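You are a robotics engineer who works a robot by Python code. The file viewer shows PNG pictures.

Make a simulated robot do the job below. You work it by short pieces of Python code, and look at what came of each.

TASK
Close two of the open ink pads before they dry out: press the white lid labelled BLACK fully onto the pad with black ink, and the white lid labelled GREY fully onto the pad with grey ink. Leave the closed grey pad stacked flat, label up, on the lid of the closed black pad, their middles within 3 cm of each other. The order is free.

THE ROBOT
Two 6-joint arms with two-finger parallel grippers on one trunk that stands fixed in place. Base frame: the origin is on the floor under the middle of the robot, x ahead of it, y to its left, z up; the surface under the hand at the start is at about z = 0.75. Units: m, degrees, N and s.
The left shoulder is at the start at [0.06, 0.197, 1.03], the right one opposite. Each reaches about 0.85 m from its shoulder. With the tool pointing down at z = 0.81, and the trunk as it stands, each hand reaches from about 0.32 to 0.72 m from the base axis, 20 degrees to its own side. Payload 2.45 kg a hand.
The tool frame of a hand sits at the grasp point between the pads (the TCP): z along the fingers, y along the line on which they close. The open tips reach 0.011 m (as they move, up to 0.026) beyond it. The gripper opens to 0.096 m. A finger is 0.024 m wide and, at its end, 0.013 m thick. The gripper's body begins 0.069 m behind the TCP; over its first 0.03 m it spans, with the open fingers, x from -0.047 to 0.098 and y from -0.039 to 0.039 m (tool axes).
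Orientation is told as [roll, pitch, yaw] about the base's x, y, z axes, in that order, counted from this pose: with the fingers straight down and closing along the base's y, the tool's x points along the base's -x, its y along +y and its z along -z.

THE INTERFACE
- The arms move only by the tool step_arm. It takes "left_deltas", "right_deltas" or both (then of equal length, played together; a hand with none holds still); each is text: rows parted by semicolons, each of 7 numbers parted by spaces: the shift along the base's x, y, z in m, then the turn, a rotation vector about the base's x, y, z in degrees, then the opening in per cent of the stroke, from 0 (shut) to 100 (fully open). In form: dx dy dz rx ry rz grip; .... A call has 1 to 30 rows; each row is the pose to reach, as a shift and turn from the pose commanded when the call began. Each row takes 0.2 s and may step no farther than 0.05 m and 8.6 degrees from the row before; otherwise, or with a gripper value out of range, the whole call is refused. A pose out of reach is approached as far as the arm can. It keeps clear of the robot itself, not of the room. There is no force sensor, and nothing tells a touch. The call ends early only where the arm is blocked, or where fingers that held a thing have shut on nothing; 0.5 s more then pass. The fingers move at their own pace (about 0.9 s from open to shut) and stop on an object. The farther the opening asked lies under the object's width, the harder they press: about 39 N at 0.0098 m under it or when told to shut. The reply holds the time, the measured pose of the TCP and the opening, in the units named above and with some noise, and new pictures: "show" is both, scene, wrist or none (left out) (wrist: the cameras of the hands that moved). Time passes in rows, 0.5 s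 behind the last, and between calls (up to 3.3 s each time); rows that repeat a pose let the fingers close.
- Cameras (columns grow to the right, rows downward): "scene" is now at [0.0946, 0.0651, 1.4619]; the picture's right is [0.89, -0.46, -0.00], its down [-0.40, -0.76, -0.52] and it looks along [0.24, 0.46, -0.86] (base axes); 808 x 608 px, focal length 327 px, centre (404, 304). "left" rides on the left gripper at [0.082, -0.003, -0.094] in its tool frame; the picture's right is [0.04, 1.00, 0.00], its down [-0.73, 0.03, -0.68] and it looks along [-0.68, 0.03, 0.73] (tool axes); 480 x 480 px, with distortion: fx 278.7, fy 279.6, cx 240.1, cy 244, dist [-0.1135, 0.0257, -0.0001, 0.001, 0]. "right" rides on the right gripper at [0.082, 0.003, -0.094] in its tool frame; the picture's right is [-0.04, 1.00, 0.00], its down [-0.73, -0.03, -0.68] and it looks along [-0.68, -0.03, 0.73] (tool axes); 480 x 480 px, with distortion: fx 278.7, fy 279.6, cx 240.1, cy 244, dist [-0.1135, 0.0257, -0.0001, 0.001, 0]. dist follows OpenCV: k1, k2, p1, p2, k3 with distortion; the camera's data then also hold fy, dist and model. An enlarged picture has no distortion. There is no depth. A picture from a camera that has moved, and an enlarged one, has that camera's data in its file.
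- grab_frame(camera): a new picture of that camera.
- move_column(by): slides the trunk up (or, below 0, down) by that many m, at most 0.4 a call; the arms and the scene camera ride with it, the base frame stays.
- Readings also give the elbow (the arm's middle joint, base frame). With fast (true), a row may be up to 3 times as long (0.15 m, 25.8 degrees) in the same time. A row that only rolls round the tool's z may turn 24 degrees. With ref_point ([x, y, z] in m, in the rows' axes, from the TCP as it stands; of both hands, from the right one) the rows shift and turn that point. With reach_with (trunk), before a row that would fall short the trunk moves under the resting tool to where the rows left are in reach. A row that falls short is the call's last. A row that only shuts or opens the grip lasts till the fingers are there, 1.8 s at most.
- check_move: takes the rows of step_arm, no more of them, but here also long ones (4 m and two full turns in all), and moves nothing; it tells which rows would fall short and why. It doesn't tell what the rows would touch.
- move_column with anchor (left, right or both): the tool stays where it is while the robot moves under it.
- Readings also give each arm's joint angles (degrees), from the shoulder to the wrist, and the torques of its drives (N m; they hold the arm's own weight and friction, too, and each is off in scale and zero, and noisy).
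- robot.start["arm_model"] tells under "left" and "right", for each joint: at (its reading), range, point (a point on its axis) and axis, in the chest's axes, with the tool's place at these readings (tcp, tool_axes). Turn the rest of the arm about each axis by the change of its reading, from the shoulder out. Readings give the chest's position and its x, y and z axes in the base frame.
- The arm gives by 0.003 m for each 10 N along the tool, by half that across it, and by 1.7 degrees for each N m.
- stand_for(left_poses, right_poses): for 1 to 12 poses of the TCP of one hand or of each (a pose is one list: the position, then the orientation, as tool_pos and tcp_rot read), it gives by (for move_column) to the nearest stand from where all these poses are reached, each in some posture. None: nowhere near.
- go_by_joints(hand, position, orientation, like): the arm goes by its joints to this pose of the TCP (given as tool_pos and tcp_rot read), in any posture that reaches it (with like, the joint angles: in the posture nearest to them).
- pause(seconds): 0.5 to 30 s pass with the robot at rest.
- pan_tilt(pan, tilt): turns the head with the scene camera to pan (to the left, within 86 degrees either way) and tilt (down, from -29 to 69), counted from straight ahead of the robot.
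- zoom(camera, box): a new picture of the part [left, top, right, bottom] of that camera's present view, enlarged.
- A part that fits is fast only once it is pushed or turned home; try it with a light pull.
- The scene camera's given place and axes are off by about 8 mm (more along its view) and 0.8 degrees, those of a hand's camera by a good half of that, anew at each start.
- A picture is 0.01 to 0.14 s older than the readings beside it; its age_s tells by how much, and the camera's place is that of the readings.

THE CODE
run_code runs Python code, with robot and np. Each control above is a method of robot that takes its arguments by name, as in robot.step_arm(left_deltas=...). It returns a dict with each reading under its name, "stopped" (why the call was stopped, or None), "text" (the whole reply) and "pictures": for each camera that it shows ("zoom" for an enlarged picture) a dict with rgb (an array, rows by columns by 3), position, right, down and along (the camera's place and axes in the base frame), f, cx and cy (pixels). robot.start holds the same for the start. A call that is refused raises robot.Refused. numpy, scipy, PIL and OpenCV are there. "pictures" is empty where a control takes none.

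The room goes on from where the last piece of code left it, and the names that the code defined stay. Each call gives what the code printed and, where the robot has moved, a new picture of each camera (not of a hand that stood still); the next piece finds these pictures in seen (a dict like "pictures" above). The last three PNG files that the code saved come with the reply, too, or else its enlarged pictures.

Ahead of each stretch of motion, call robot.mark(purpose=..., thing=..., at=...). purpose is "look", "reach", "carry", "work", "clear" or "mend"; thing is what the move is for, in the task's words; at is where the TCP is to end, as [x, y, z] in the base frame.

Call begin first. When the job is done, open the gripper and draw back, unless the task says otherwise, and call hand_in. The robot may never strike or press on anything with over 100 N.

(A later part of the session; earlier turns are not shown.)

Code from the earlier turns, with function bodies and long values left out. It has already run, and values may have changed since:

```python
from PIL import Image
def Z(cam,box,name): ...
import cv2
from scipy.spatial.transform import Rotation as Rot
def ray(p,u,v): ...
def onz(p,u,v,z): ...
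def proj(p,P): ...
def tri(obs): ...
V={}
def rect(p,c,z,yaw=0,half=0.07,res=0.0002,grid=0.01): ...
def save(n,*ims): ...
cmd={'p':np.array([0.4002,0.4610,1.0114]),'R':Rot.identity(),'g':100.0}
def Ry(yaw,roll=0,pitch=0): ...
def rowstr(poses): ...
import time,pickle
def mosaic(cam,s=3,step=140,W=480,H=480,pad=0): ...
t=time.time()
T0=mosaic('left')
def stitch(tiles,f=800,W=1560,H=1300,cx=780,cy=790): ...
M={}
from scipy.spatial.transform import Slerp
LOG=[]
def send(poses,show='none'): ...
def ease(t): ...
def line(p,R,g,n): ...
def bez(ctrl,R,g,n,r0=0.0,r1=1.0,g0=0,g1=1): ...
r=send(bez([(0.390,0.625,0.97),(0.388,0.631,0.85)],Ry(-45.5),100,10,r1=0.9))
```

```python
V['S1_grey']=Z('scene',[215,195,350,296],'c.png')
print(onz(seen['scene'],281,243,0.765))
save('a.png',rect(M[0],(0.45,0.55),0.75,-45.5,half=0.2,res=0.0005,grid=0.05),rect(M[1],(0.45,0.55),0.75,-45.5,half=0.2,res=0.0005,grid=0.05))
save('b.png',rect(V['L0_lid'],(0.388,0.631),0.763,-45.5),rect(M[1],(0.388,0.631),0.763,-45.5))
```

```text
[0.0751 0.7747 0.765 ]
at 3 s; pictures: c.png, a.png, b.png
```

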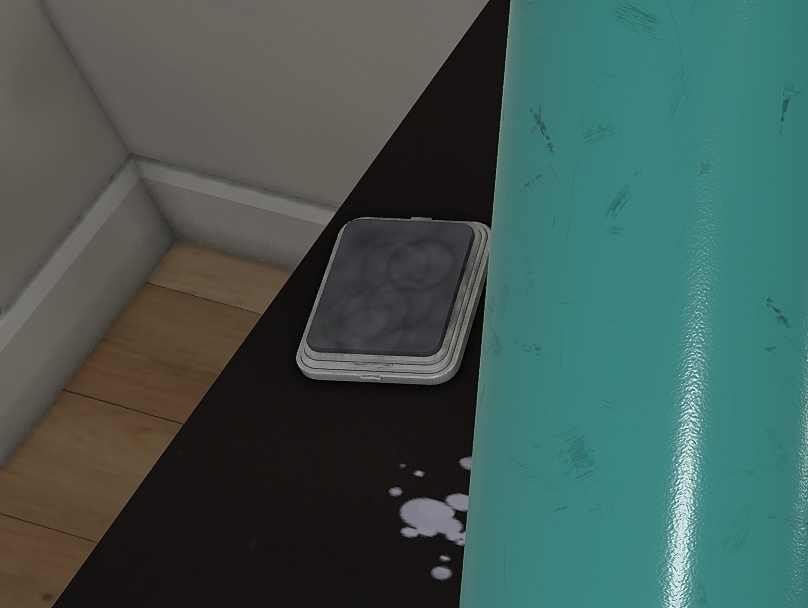

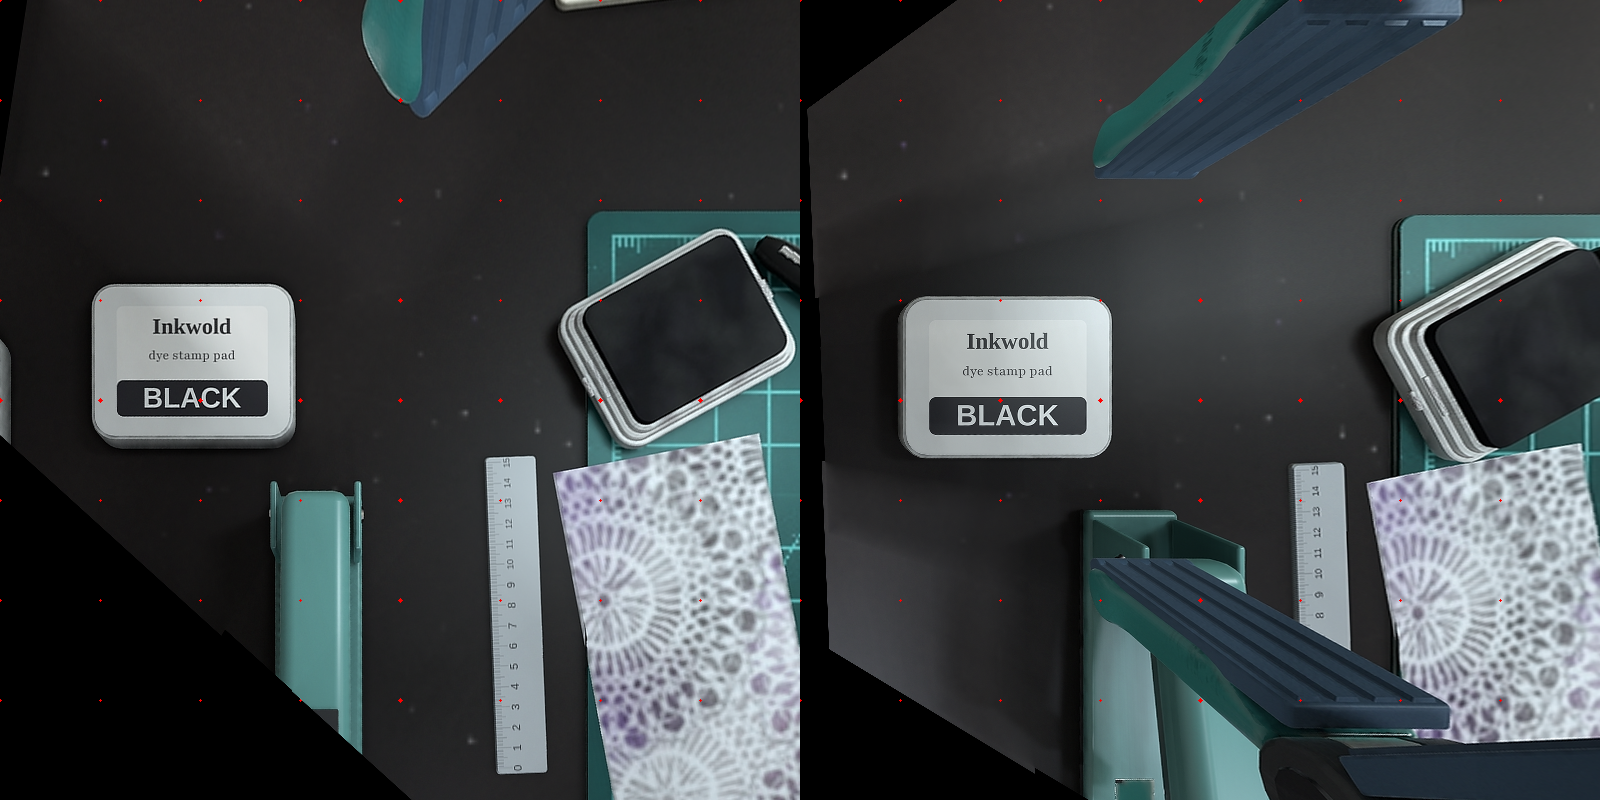

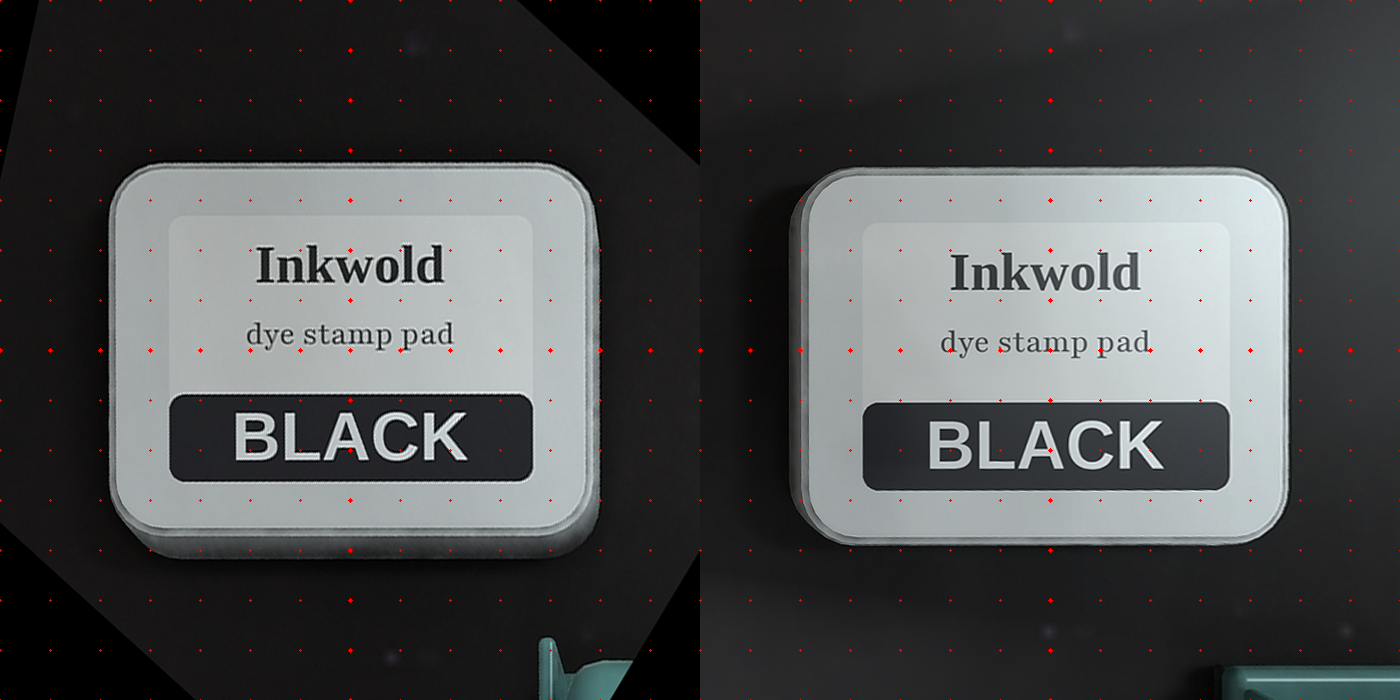

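```python
from scipy.optimize import least_squares
def gray(im):
    g=cv2.cvtColor(im,cv2.COLOR_RGB2GRAY).astype(np.float32)
    return cv2.GaussianBlur(g,(0,0),1.0)-cv2.GaussianBlur(g,(0,0),10)
def w_from_rect(c,yaw,half,res,u,v):
    t=np.radians(yaw);a=u*res-half;b=half-v*res
    return np.array([c[0]+a*np.cos(t)-b*np.sin(t),c[1]+a*np.sin(t)+b*np.cos(t)])
def match(pa,pb,xy,z,h=0.006,s=0.008,res=0.0002,xyb=None):
    if xyb is None: xyb=xy
    A=gray(rect(pa,xy,z,0,h+0.004,res,0));k=int(round(0.004/res));A=A[k:-k,k:-k]
    B=gray(rect(pb,xyb,z,0,h+s+0.004,res,0))[k:-k,k:-k]
    C=cv2.matchTemplate(B,A,cv2.TM_CCOEFF_NORMED);j,i=np.unravel_index(C.argmax(),C.shape)
    if not(0<i<C.shape[1]-1 and 0<j<C.shape[0]-1): return None,0
    di=.5*(C[j,i-1]-C[j,i+1])/(C[j,i-1]-2*C[j,i]+C[j,i+1]);dj=.5*(C[j-1,i]-C[j+1,i])/(C[j-1,i]-2*C[j,i]+C[j+1,i])
    return np.array([xyb[0]+(i+di)*res-s,xyb[1]-((j+dj)*res-s),z]),C[j,i]
def rect(p,c,z,yaw=0,half=0.07,res=0.0002,grid=0.01):
    n=int(round(2*half/res))
    a=(np.arange(n)+.5)*res-half
    A,B=np.meshgrid(a,-a)
    t=np.radians(yaw);ex=np.array([np.cos(t),np.sin(t)]);ey=np.array([-np.sin(t),np.cos(t)])
    P=np.stack([c[0]+A*ex[0]+B*ey[0],c[1]+A*ex[1]+B*ey[1],np.full_like(A,z)],-1).reshape(-1,3)
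    uv=proj(p,P).reshape(n,n,2).astype(np.float32)
    im=cv2.remap(p['rgb'],uv[...,0]-.5,uv[...,1]-.5,cv2.INTER_CUBIC)
    if grid:
        for g in np.arange(-half,half,grid):
            for h in np.arange(-half,half,grid):
                i=int(round((g+half)/res));j=int(round((h+half)/res))
                cv2.circle(im,(i,j),1 if (abs(g)>1e-6 and abs(h)>1e-6) else 2,(255,0,0),-1)
    return im
F=[]
W=lambda u,v:w_from_rect((0.45,0.55),-45.5,0.2,0.0005,u,v)
for u,v in [(45,172),(104,142),(465,412),(537,426),(436,324),(448,309),(334,141),(438,192),(523,341)]: F.append(('table',W(u,v),0.749,0.004))
for u,v in [(600,500),(650,490),(700,480),(735,470),(605,600),(680,560),(730,600),(700,660),(620,550)]: F.append(('paper',W(u,v),0.751,0.01))
for u,v in [(620,245),(650,245)]: F.append(('mat',W(u,v),0.751,0.006))
for u,v in [(505,490),(507,550),(510,600)]: F.append(('ruler',W(u,v),0.750,0.007))
W2=lambda u,v:w_from_rect((0.388,0.631),-45.5,0.07,0.0002,u,v)
for u,v in [(275,265),(430,265),(265,335),(440,335),(180,405),(180,470),(520,405),(520,470),(260,437),(350,437),(440,437)]: F.append(('lid',W2(u,v),0.763,0.005))
TR=[]
for g,xy,z,h in F:
    q,c=match(M[0],M[1],xy,z,h)
    if q is not None and c>0.6:
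        TR.append(dict(g=g,X=np.array([*xy,z]),h=h,obs={0:proj(M[0],[*xy,z])[0],1:proj(M[1],q)[0]}))
    print(g,xy,None if q is None else (q[:2]-xy)*1000,round(float(c),2))
def corr(p,e,d=None):
    A=np.stack([p['right'],p['down'],p['along']],1);u,_,vt=np.linalg.svd(A);A=u@vt
    pos=p['position']+A@e[:3];A=A@Rot.from_rotvec(e[3:6]).as_matrix()
    if d is not None: pos=pos+d[:3];A=Rot.from_rotvec(d[3:]).as_matrix()@A
    q=dict(p);q.update(position=pos,right=A[:,0],down=A[:,1],along=A[:,2]);return q
def BA(TR,views,sp=0.0004,sr=0.07,verbose=True):
    G=sorted({t['g'] for t in TR});nv=len(views)
    x0=np.concatenate([np.zeros(6+6*nv),[np.mean([t['X'][2] for t in TR if t['g']==g]) for g in G],np.concatenate([t['X'][:2] for t in TR])])
    gi=np.array([G.index(t['g']) for t in TR])
    idx={v:[i for i,t in enumerate(TR) if v in t['obs']] for v in views};ob={v:np.array([TR[i]['obs'][v] for i in idx[v]]) for v in views}
    def f(x):
        e=x[:6];D=x[6:6+6*nv].reshape(nv,6);zs=x[6+6*nv:6+6*nv+len(G)];X=np.c_[x[6+6*nv+len(G):].reshape(-1,2),zs[gi]]
        out=[e[:3]/0.003,e[3:]/np.radians(0.35),(D[:,:3]/sp).ravel(),(D[:,3:]/np.radians(sr)).ravel()]
        for k,v in enumerate(views):
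            if len(idx[v]): out.append(((proj(corr(M[v],e,D[k]),X[idx[v]])-ob[v])/0.5).ravel())
        return np.concatenate(out)
    s=least_squares(f,x0,x_scale=0.001,loss='soft_l1',f_scale=2)
    sd=np.sqrt(np.diag(np.linalg.pinv(s.jac.T@s.jac)))
    x=s.x;zs=dict(zip(G,x[6+6*nv:6+6*nv+len(G)]))
    if verbose:
        print('e mm',x[:3]*1e3,sd[:3]*1e3,'deg',np.degrees(x[3:6]),np.degrees(sd[3:6]));print({k:round(float(v),4) for k,v in zs.items()},sd[6+6*nv:6+6*nv+len(G)]);print('rms px',np.sqrt(np.mean(s.fun[6+6*nv:]**2))*.5,'max',np.abs(s.fun[6+6*nv:]).max()*.5)
        for k,v in enumerate(views): print(v,x[6+6*k:9+6*k]*1e3,np.degrees(x[9+6*k:12+6*k]))
    XY=x[6+6*nv+len(G):].reshape(-1,2)
    for t,xy in zip(TR,XY): t['X']=np.array([*xy,zs[t['g']]])
    return x[:6],{v:x[6+6*k:12+6*k] for k,v in enumerate(views)},zs
E,D,ZS=BA(TR,[0,1])
C={v:corr(M[v],E,D[v]) for v in D}
for P in (M[1],C[1]):
    tp=np.array([0.3885,0.6318,0.8502])
    print(proj(P,[tp+Ry(-45.5).apply([a,b,-0.011]) for b in(-0.048,0.048) for a in (-0.011,0.011)]))
save('b.png',rect(C[0],(0.388,0.631),ZS['lid'],-45.5),rect(C[1],(0.388,0.631),ZS['lid'],-45.5))
```

```text
table [0.4069 0.7565] [-1.434  -0.9511] 1.0
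table [0.4383 0.746 ] [-0.9295 -1.039 ] 0.99
table [0.4685 0.5226] [-0.1302 -3.9743] 0.99
table [0.4887 0.492 ] [ 0.2375 -4.5725] 0.99
table [0.4897 0.5638] None 0.0
table [0.4993 0.5648] [-4.2042  1.495 ] 0.32
table [0.5192 0.6643] [-0.5767  1.8526] 0.48
table [0.5375 0.6093] [ 1.057  -2.8736] 0.98
table [0.5141 0.5268] [ 0.8245 -4.6265] 0.32
paper [0.4844 0.4436] [ 0.8044 -7.2043] 0.99
paper [0.5055 0.4293] [ 1.3694 -7.4886] 0.98
paper [0.5266 0.415 ] None 0.0
paper [0.5424 0.406 ] None 0.0
paper [0.4505 0.4068] None 0.0
paper [0.4911 0.3941] None 0.0
paper [0.4943 0.3622] None 0.0
paper [0.4624 0.3519] None 0.0
paper [0.4736 0.419 ] [ 0.5515 -7.6319] 0.99
mat [0.5824 0.5259] [ 2.8484 -5.4621] 0.98
mat [0.5929 0.5152] [ 3.0213 -5.6002] 0.97
ruler [0.4547 0.481 ] [-0.018  -5.8284] 0.93
ruler [0.434  0.4593] [-0.4249 -6.1535] 0.92
ruler [0.4172 0.4407] [-0.7419 -6.4185] 0.91
lid [0.3896 0.6536] [-1.8106 -0.2797] 0.98
lid [0.4113 0.6315] [-1.5861 -0.458 ] 0.99
lid [0.3782 0.6452] [-1.9641 -0.3499] 0.96
lid [0.4028 0.6203] [-1.717  -0.5965] 0.96
lid [0.3563 0.6475] [-2.1174 -0.2329] 0.99
lid [0.3471 0.6384] [-2.2057 -0.3278] 0.99
lid [0.404 0.599] [-1.5904 -0.7077] 0.99
lid [0.3947 0.5899] [-1.7098 -0.7771] 0.99
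lid [0.363  0.6316] [-2.0505 -0.3861] 0.99
lid [0.3756 0.6188] [-1.9666 -0.5194] 0.98
lid [0.3882 0.606 ] [-1.8107 -0.5923] 1.0
e mm [3.3289 2.0995 1.9362] [1.8202 2.5712 2.6703] deg [ 0.0982 -0.0077 -0.2028] [0.1323 0.2313 0.2477]
{'lid': 0.7662, 'mat': 0.7578, 'paper': 0.7582, 'ruler': 0.7568, 'table': 0.7548} [0.0035 0.0036 0.0035 0.0035 0.0035]
rms px 0.046478167302442405 max 0.12176081556685858
0 [-0.0413  0.0826  0.1147] [ 0.0061 -0.016   0.0247]
1 [ 0.0413 -0.0826 -0.1147] [ 0.0057  0.0224 -0.0189]
[[ 475.3641  661.8675]
 [ 502.7443  767.2945]
 [1080.5947  681.646 ]
 [1044.1582  782.926 ]]
[[ 449.9199  646.7593]
 [ 480.1016  755.5033]
 [1065.4431  669.2527]
 [1029.8695  773.4798]]
at 3 s; pictures: b.png
```

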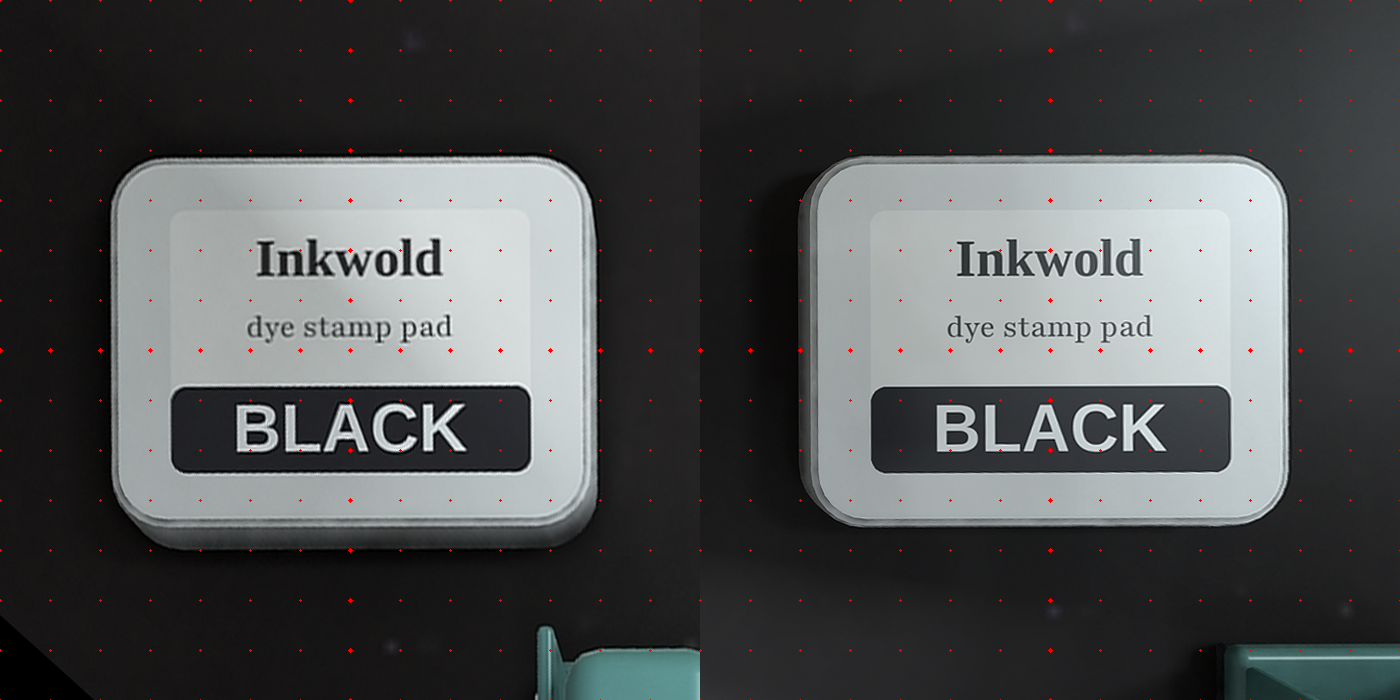

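```python
fa=Z('left',[85,180,165,260],'t.png');fb=Z('left',[315,185,395,265],'t.png')
ra=Z('right',[85,180,165,260],'t.png');rb=Z('right',[305,175,385,255],'t.png')
Image.fromarray(np.concatenate([np.concatenate([fa['rgb'],fb['rgb']],1),np.concatenate([ra['rgb'],rb['rgb']],1)],0)).resize((1440,1440),Image.BICUBIC).save('a.png')
V['S1_f']=Z('scene',[340,170,475,271],'t.png')
Image.fromarray(V['S1_f']['rgb'][100:500,200:600]).resize((1200,1200),Image.BICUBIC).save('b.png')
import os;os.remove('t.png');print(sorted(os.listdir('.'))[:12])
```

```text
['.link', '.mark', '.new', '.shown', 'a.png', 'b.png', 'c.png', 'now.json', 'pics', 'printed.txt']
at 3 s; pictures: a.png, b.png
```

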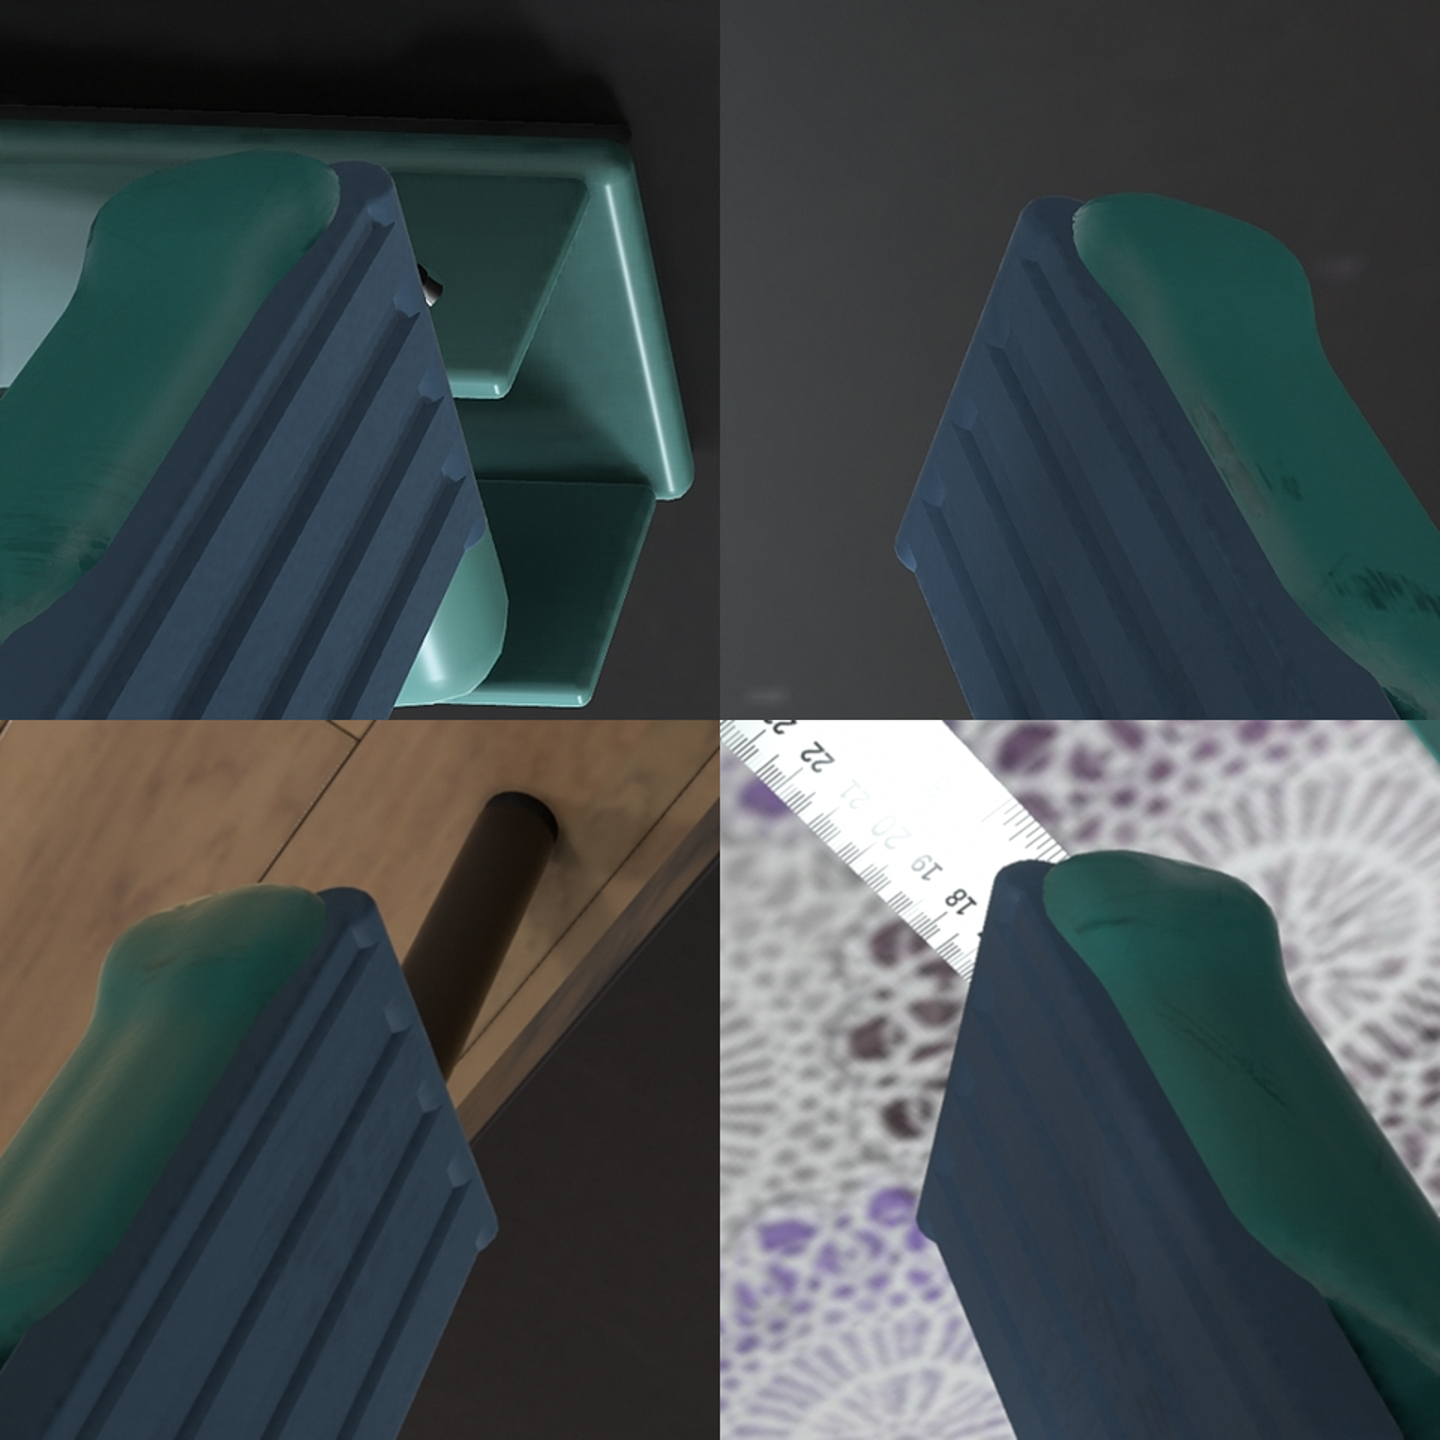

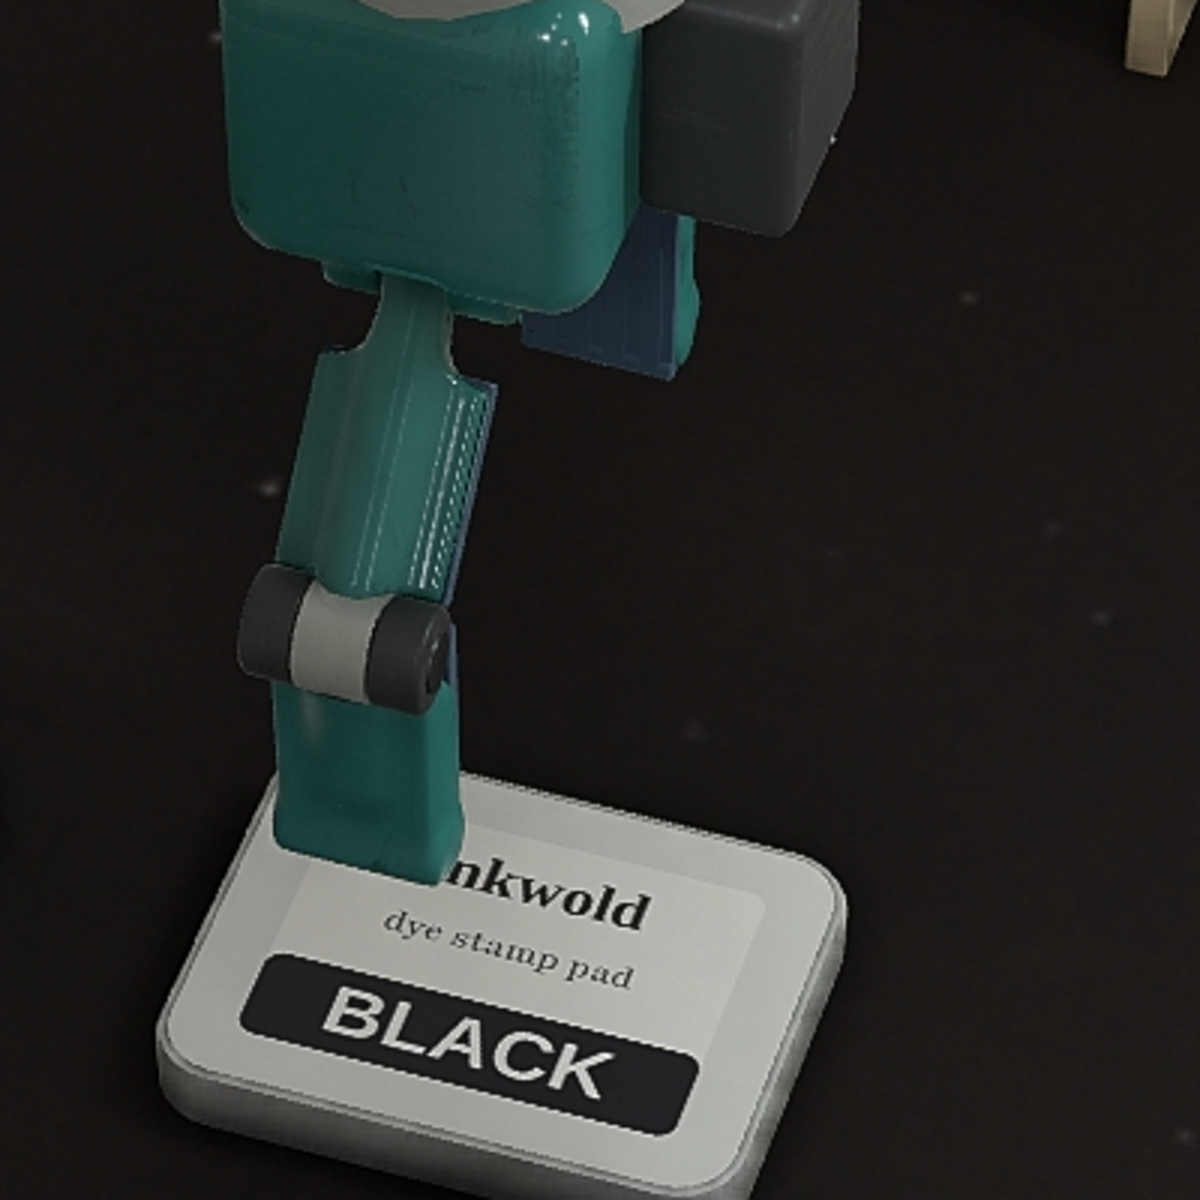

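```python
def smosaic(x0,y0,x1,y1,w=160,h=120):
    xs=np.linspace(x0,x1-w,int(np.ceil((x1-x0-w)/(w*0.9)))+1);ys=np.linspace(y0,y1-h,int(np.ceil((y1-y0-h)/(h*0.9)))+1)
    T=[robot.zoom(camera='scene',box=[int(x),int(y),int(x)+w,int(y)+h])['pictures']['zoom'] for y in ys for x in xs]
    s=5
    return stitch(T,f=327.2*s,W=(x1-x0)*s,H=(y1-y0)*s,cx=(404-x0)*s,cy=(304-y0)*s)
SM={1:smosaic(220,170,620,380)}
def scene_obs(S,Cv,TR,es=None):
    out=[]
    Sx=S if es is None else corr(S,es)
    for k,t in enumerate(TR):
        v=[v for v in Cv if v in t['obs']]
        if not v: continue
        q,c=match(Cv[v[0]],Sx,t['X'][:2],t['X'][2],t['h'],s=0.012 if es is None else 0.004)
        if q is not None and c>0.75: out.append((k,proj(Sx,q)[0]))
    return out
def fit_scene(S,ob,TR):
    X=np.array([TR[k]['X'] for k,_ in ob]);U=np.array([u for _,u in ob])
    f=lambda e:np.concatenate([e[:3]/0.01,e[3:]/np.radians(0.8),((proj(corr(S,e),X)-U)/0.4).ravel()])
    s=least_squares(f,np.zeros(6),x_scale=0.001,loss='soft_l1',f_scale=1)
    print(len(ob),'scene e',s.x[:3]*1e3,np.degrees(s.x[3:]),'med px',np.median(np.abs(s.fun[6:]))*.4,np.abs(s.fun[6:]).max()*.4)
    return s.x
ob1=scene_obs(SM[1],C,TR);ES=fit_scene(SM[1],ob1,TR)
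ob1=scene_obs(SM[1],C,TR,ES);ES=fit_scene(SM[1],ob1,TR)
sf=corr(V['S1_f'],ES);cb=corr(fb,E,D[1]);ca=corr(fa,E,D[1])
n_,e1=tri([(sf,200+522/3,100+343/3),(cb,305/1.5,205/1.5)]);f_,e2=tri([(sf,200+672/3,100+380/3),(cb,176/1.5,548/1.5)])
print(n_,e1,f_,e2)
for z in (0.842,0.844,0.846,0.848):
    a1=onz(ca,388/1.5,172/1.5,z);a2=onz(ca,486/1.5,525/1.5,z);b1=onz(cb,305/1.5,205/1.5,z);b2=onz(cb,176/1.5,548/1.5,z)
    print(z,np.linalg.norm(a1-b1),np.linalg.norm(a2-b2),np.linalg.norm(a1-a2),(a1+a2+b1+b2)/4,np.degrees(np.arctan2(*(b1+b2-a1-a2)[1::-1]))-90)
```

```text
16 scene e [ 8.9467 -4.2354  1.2398] [ 0.1674 -0.0257 -0.5467] med px 0.26889259222934925 3.656444470530687
22 scene e [ 6.091  -9.1733 -3.4165] [-0.1806  0.1267 -0.4135] med px 0.05125210988984463 0.3852265603170508
[0.4154 0.6771 0.8457] [np.float64(5.5933462072327085e-05), np.float64(5.593346207212955e-05)] [0.4321 0.66   0.8457] [np.float64(0.00012148217511324621), np.float64(0.00012148217511336517)]
0.842 0.10005804839633568 0.10024478627304795 0.02459806076291641 [0.3912 0.633  0.842 ] -45.957509571103756
0.844 0.09810958876044479 0.09829269023587704 0.024119055532593615 [0.3901 0.6341 0.844 ] -45.95750957110381
0.846 0.09616112912455405 0.0963405941987062 0.023640050302270905 [0.3889 0.6352 0.846 ] -45.95750957110381
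0.848 0.09421266948866314 0.09438849816153536 0.023161045071948154 [0.3878 0.6363 0.848 ] -45.95750957110384
at 3 s; pictures: 061_zoom.png, 062_zoom.png, 063_zoom.png
```

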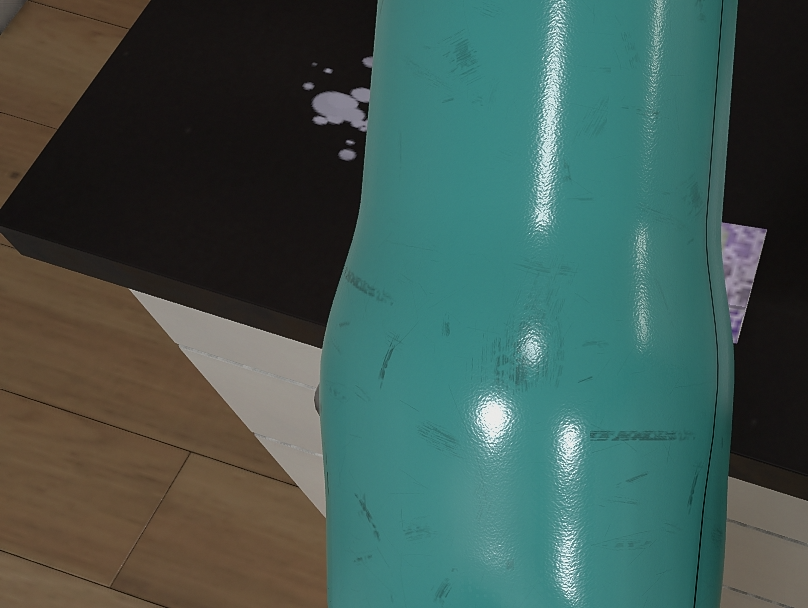

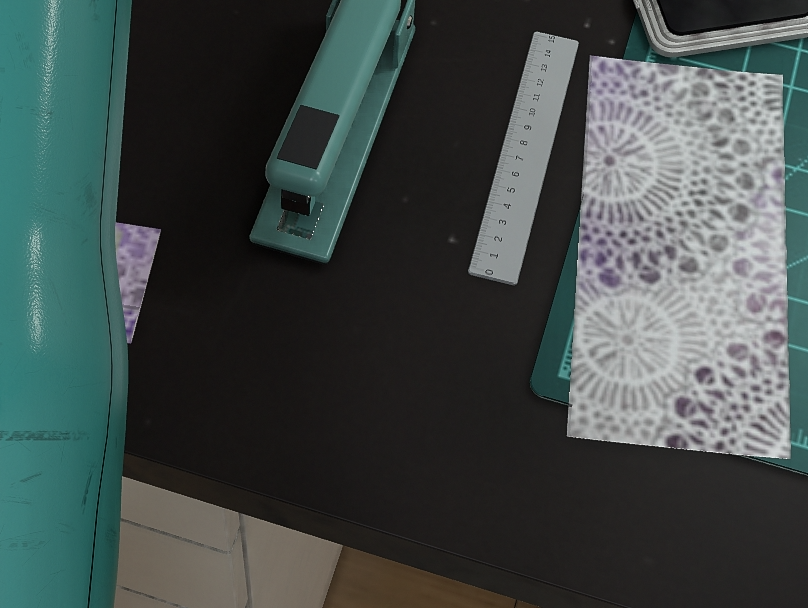

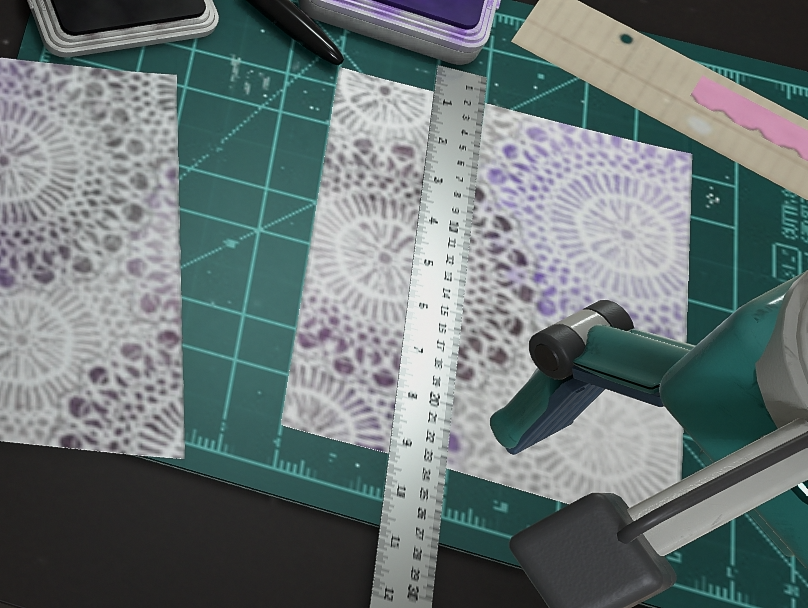

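```python
robot.mark(purpose='reach',thing='white lid labelled BLACK',at=[0.388,0.628,0.771])
tg=np.array([0.3882,0.6285,0.7705]);Rg=Ry(-45.2)
rows=line(tg,Rg,100,6)+[(tg,Rg,65)]
r=send(rows)
def snap(k):
    M[k]=stitch(mosaic('left')[:]);M[k]['cmd']=dict(cmd);M[k]['read']=LOG[-1][1]
    print('cam',M[k]['position'],M[k]['right'],M[k]['along'])
snap(2);save('a.png',M[2]['rgb'])
V['S2']=Z('scene',[340,170,475,271],'b.png')
```

```text
cmd [0.3882 0.6285 0.7705] [  0.    0.  -45.2] 65 | read [0.388, 0.63, 0.7744] [0.1, 0.0, -45.4] 0.0751 tq [-2.75, -17.15, -0.19, -4.52, 0.12, 0.08, 0.04] chest [0.0013, 0.0005, 1.0288] t 5.5
cam [0.3282 0.6851 0.8673] [0.6837 0.7298 0.0016] [ 0.4963 -0.4634 -0.7342]
at 6 s; pictures: scene, left, a.png, b.png
```

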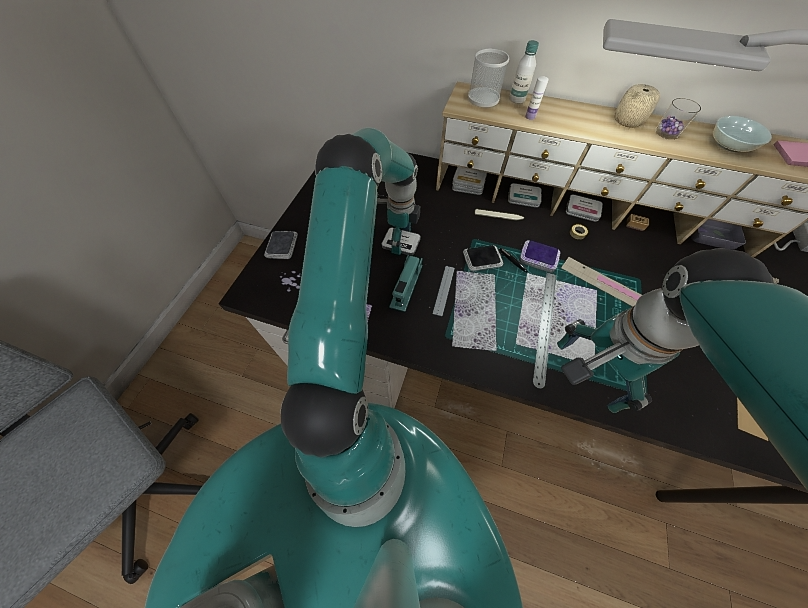

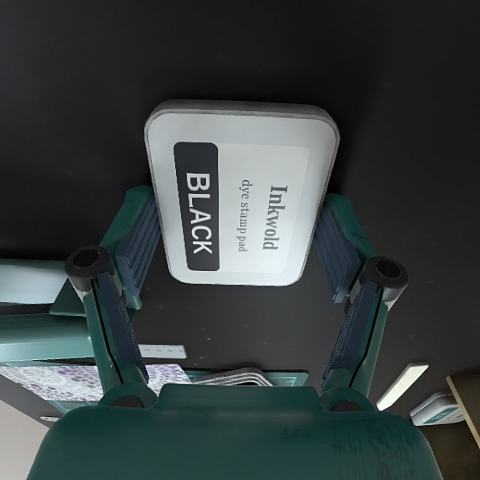

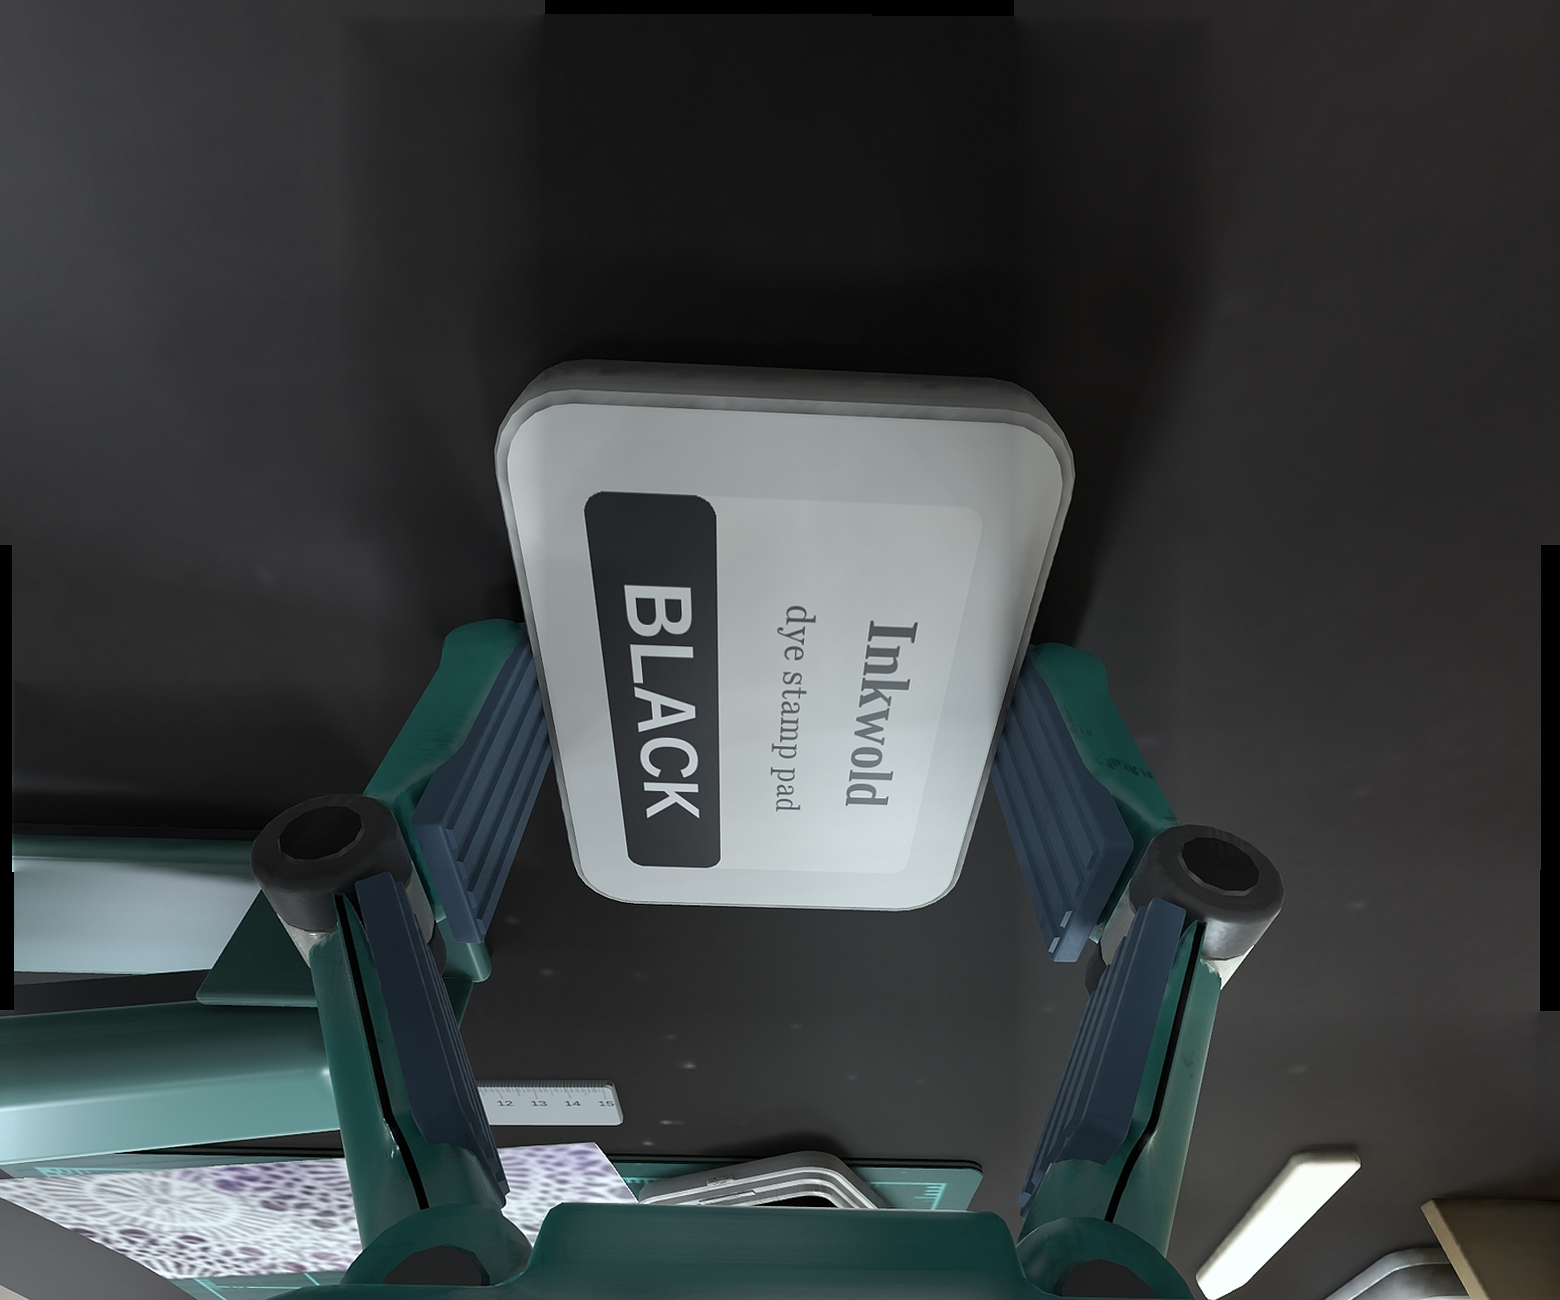

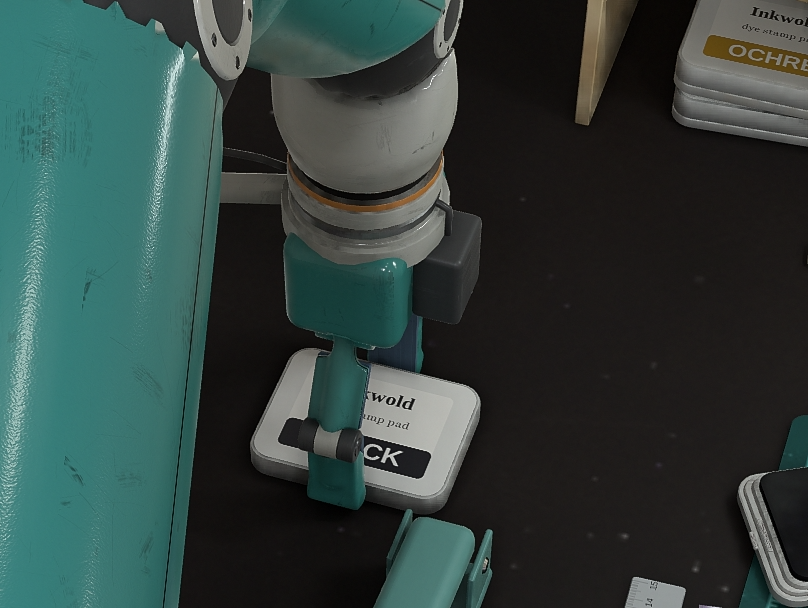

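```python
def add_view(k,groups,s=0.004,thr=0.8):
    Ck=corr(M[k],E);n=0
    for t in TR:
        if t['g'] not in groups: continue
        u=proj(Ck,t['X'])[0]
        if not(30<u[0]<1530 and 30<u[1]<1280) or (t['X']-Ck['position'])@Ck['along']<0: continue
        best=(None,0)
        for v in list(t['obs'])[:3]:
            if v==k: continue
            X0=onz(C[v],*t['obs'][v],t['X'][2])
            q,c=match(C[v],Ck,X0[:2],X0[2],t['h'],s=s)
            if q is not None and c>best[1]: best=(q,c)
        if best[1]>thr: t['obs'][k]=proj(Ck,best[0])[0];n+=1;print(t['g'],(best[0]-t['X'])[:2]*1e3,round(float(best[1]),2),end=' | ')
    print('\n',k,n)
add_view(2,['table','paper','ruler','mat'])
# nominal camera axes in the hand's yaw frame (x fwd,y left,z up at yaw 0)
A0=np.array([[-0.0396,0.9992,0],[0.7340,0.0291,0.6785],[0.678,0.0269,-0.7346]]).T
u_,_,vt_=np.linalg.svd(A0);A0=u_@vt_;c0=np.array([-0.082,-0.0033,0.094])
def toolpose(p,d=None):
    q=corr(p,np.zeros(6),d);A=np.stack([q['right'],q['down'],q['along']],1);R=A@A0.T
    return q['position']-R@c0,Rot.from_matrix(R)
for k in M: 
    tp,R=toolpose(M[k]);print(k,tp,R.as_euler('xyz',degrees=True),M[k]['cmd']['p'])
FO=[(fa,388/1.5,172/1.5,(-0.0118,-0.0482)),(fa,486/1.5,525/1.5,(0.0118,-0.0482)),(fb,305/1.5,205/1.5,(-0.0118,0.0482)),(fb,176/1.5,548/1.5,(0.0118,0.0482))]
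tp1,R1=toolpose(M[1])
def fres(e):
    return np.concatenate([(proj(corr(p,e),tp1+R1.apply([*xy,-0.0103]))[0]-[u,v])/4 for p,u,v,xy in FO])
def BA(TR,views,sp=0.0005,sr=0.08,verbose=True):
    G=sorted({t['g'] for t in TR});nv=len(views)
    x0=np.concatenate([E,np.zeros(6*nv),[np.mean([t['X'][2] for t in TR if t['g']==g]) for g in G],np.concatenate([t['X'][:2] for t in TR])])
    gi=np.array([G.index(t['g']) for t in TR])
    idx={v:[i for i,t in enumerate(TR) if v in t['obs']] for v in views};ob={v:np.array([TR[i]['obs'][v] for i in idx[v]]) for v in views}
    def f(x):
        e=x[:6];D=x[6:6+6*nv].reshape(nv,6);zs=x[6+6*nv:6+6*nv+len(G)];X=np.c_[x[6+6*nv+len(G):].reshape(-1,2),zs[gi]]
        out=[e[:3]/0.005,e[3:]/np.radians(0.4),(D[:,:3]/sp).ravel(),(D[:,3:]/np.radians(sr)).ravel(),fres(e)]
        for k,v in enumerate(views):
            if len(idx[v]): out.append(((proj(corr(M[v],e,D[k]),X[idx[v]])-ob[v])/0.3).ravel())
        return np.concatenate(out)
    s=least_squares(f,x0,x_scale=0.001,loss='soft_l1',f_scale=2)
    sd=np.sqrt(np.diag(np.linalg.pinv(s.jac.T@s.jac)))
    x=s.x;zs=dict(zip(G,x[6+6*nv:6+6*nv+len(G)]))
    if verbose:
        print('e mm',x[:3]*1e3,sd[:3]*1e3,'deg',np.degrees(x[3:6]),np.degrees(sd[3:6]));print({k:round(float(v),4) for k,v in zs.items()},sd[6+6*nv:6+6*nv+len(G)]);print('rms px',np.sqrt(np.mean(s.fun[14+6*nv:]**2))*.3,'max',np.abs(s.fun[14+6*nv:]).max()*.3,'finger',fres(x[:6]))
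        for k,v in enumerate(views): print(v,x[6+6*k:9+6*k]*1e3,np.degrees(x[9+6*k:12+6*k]))
    XY=x[6+6*nv+len(G):].reshape(-1,2)
    for t,xy in zip(TR,XY): t['X']=np.array([*xy,zs[t['g']]])
    return x[:6],{v:x[6+6*k:12+6*k] for k,v in enumerate(views)},zs
E,D,ZS=BA(TR,[0,1,2]);C={v:corr(M[v],E,D[v]) for v in D}
ES=fit_scene(SM[1],ob1,TR)
save('a.png',rect(C[1],(0.388,0.629),ZS['lid'],-45.5,res=0.0001,half=0.06))
save('b.png',rect(corr(V['L0_pad2'],E,D[0]),(0.56,0.469),0.765,-17,half=0.06,res=0.00015),rect(C[1],(0.56,0.469),0.765,-17,half=0.06,res=0.00015),rect(corr(V['S0_pad'],ES),(0.56,0.469),0.765,-17,half=0.06,res=0.00015))
```

```text
table [-0.2126  0.1699] 1.0 | table [-0.4046  0.4371] 1.0 | paper [-0.4539  0.986 ] 0.99 | mat [-1.2804  0.2205] 0.99 | mat [-3.4768  2.5727] 0.83 | ruler [-0.1851  0.529 ] 0.93 | 
 2 6
0 [0.3999 0.461  1.0117] [-0.0153 -0.0531  0.017 ] [0.4002 0.461  1.0114]
1 [0.3878 0.6328 0.8511] [  0.1379  -0.189  -45.435 ] [0.388 0.631 0.85 ]
2 [0.3883 0.6291 0.7734] [  0.0904  -0.0322 -45.4019] [0.3882 0.6285 0.7705]
e mm [ 0.3222 -0.9259  6.214 ] [0.3971 0.2651 0.4049] deg [ 0.085   0.2521 -0.488 ] [0.0934 0.147  0.1243]
{'lid': 0.7608, 'mat': 0.7522, 'paper': 0.7527, 'ruler': 0.7514, 'table': 0.7494} [0.0007 0.0008 0.0008 0.0007 0.0007]
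rms px 0.2626837512941766 max 2.433018287661298 finger [ 0.1115  0.0806 -0.2372 -0.0764  0.0549  0.3945 -0.2744 -0.4338]
0 [-0.318   0.0542  0.1209] [-0.0144  0.0152  0.0416]
1 [ 0.4878 -0.4575 -0.2418] [0.0197 0.0566 0.0069]
2 [-0.1366  0.3883  0.1157] [-0.0129 -0.0885 -0.0159]
22 scene e [11.2856 -4.6196 -0.7761] [-0.2136 -0.0969 -0.7429] med px 0.05210147076073213 0.38473858562451824
at 6 s; pictures: a.png
```

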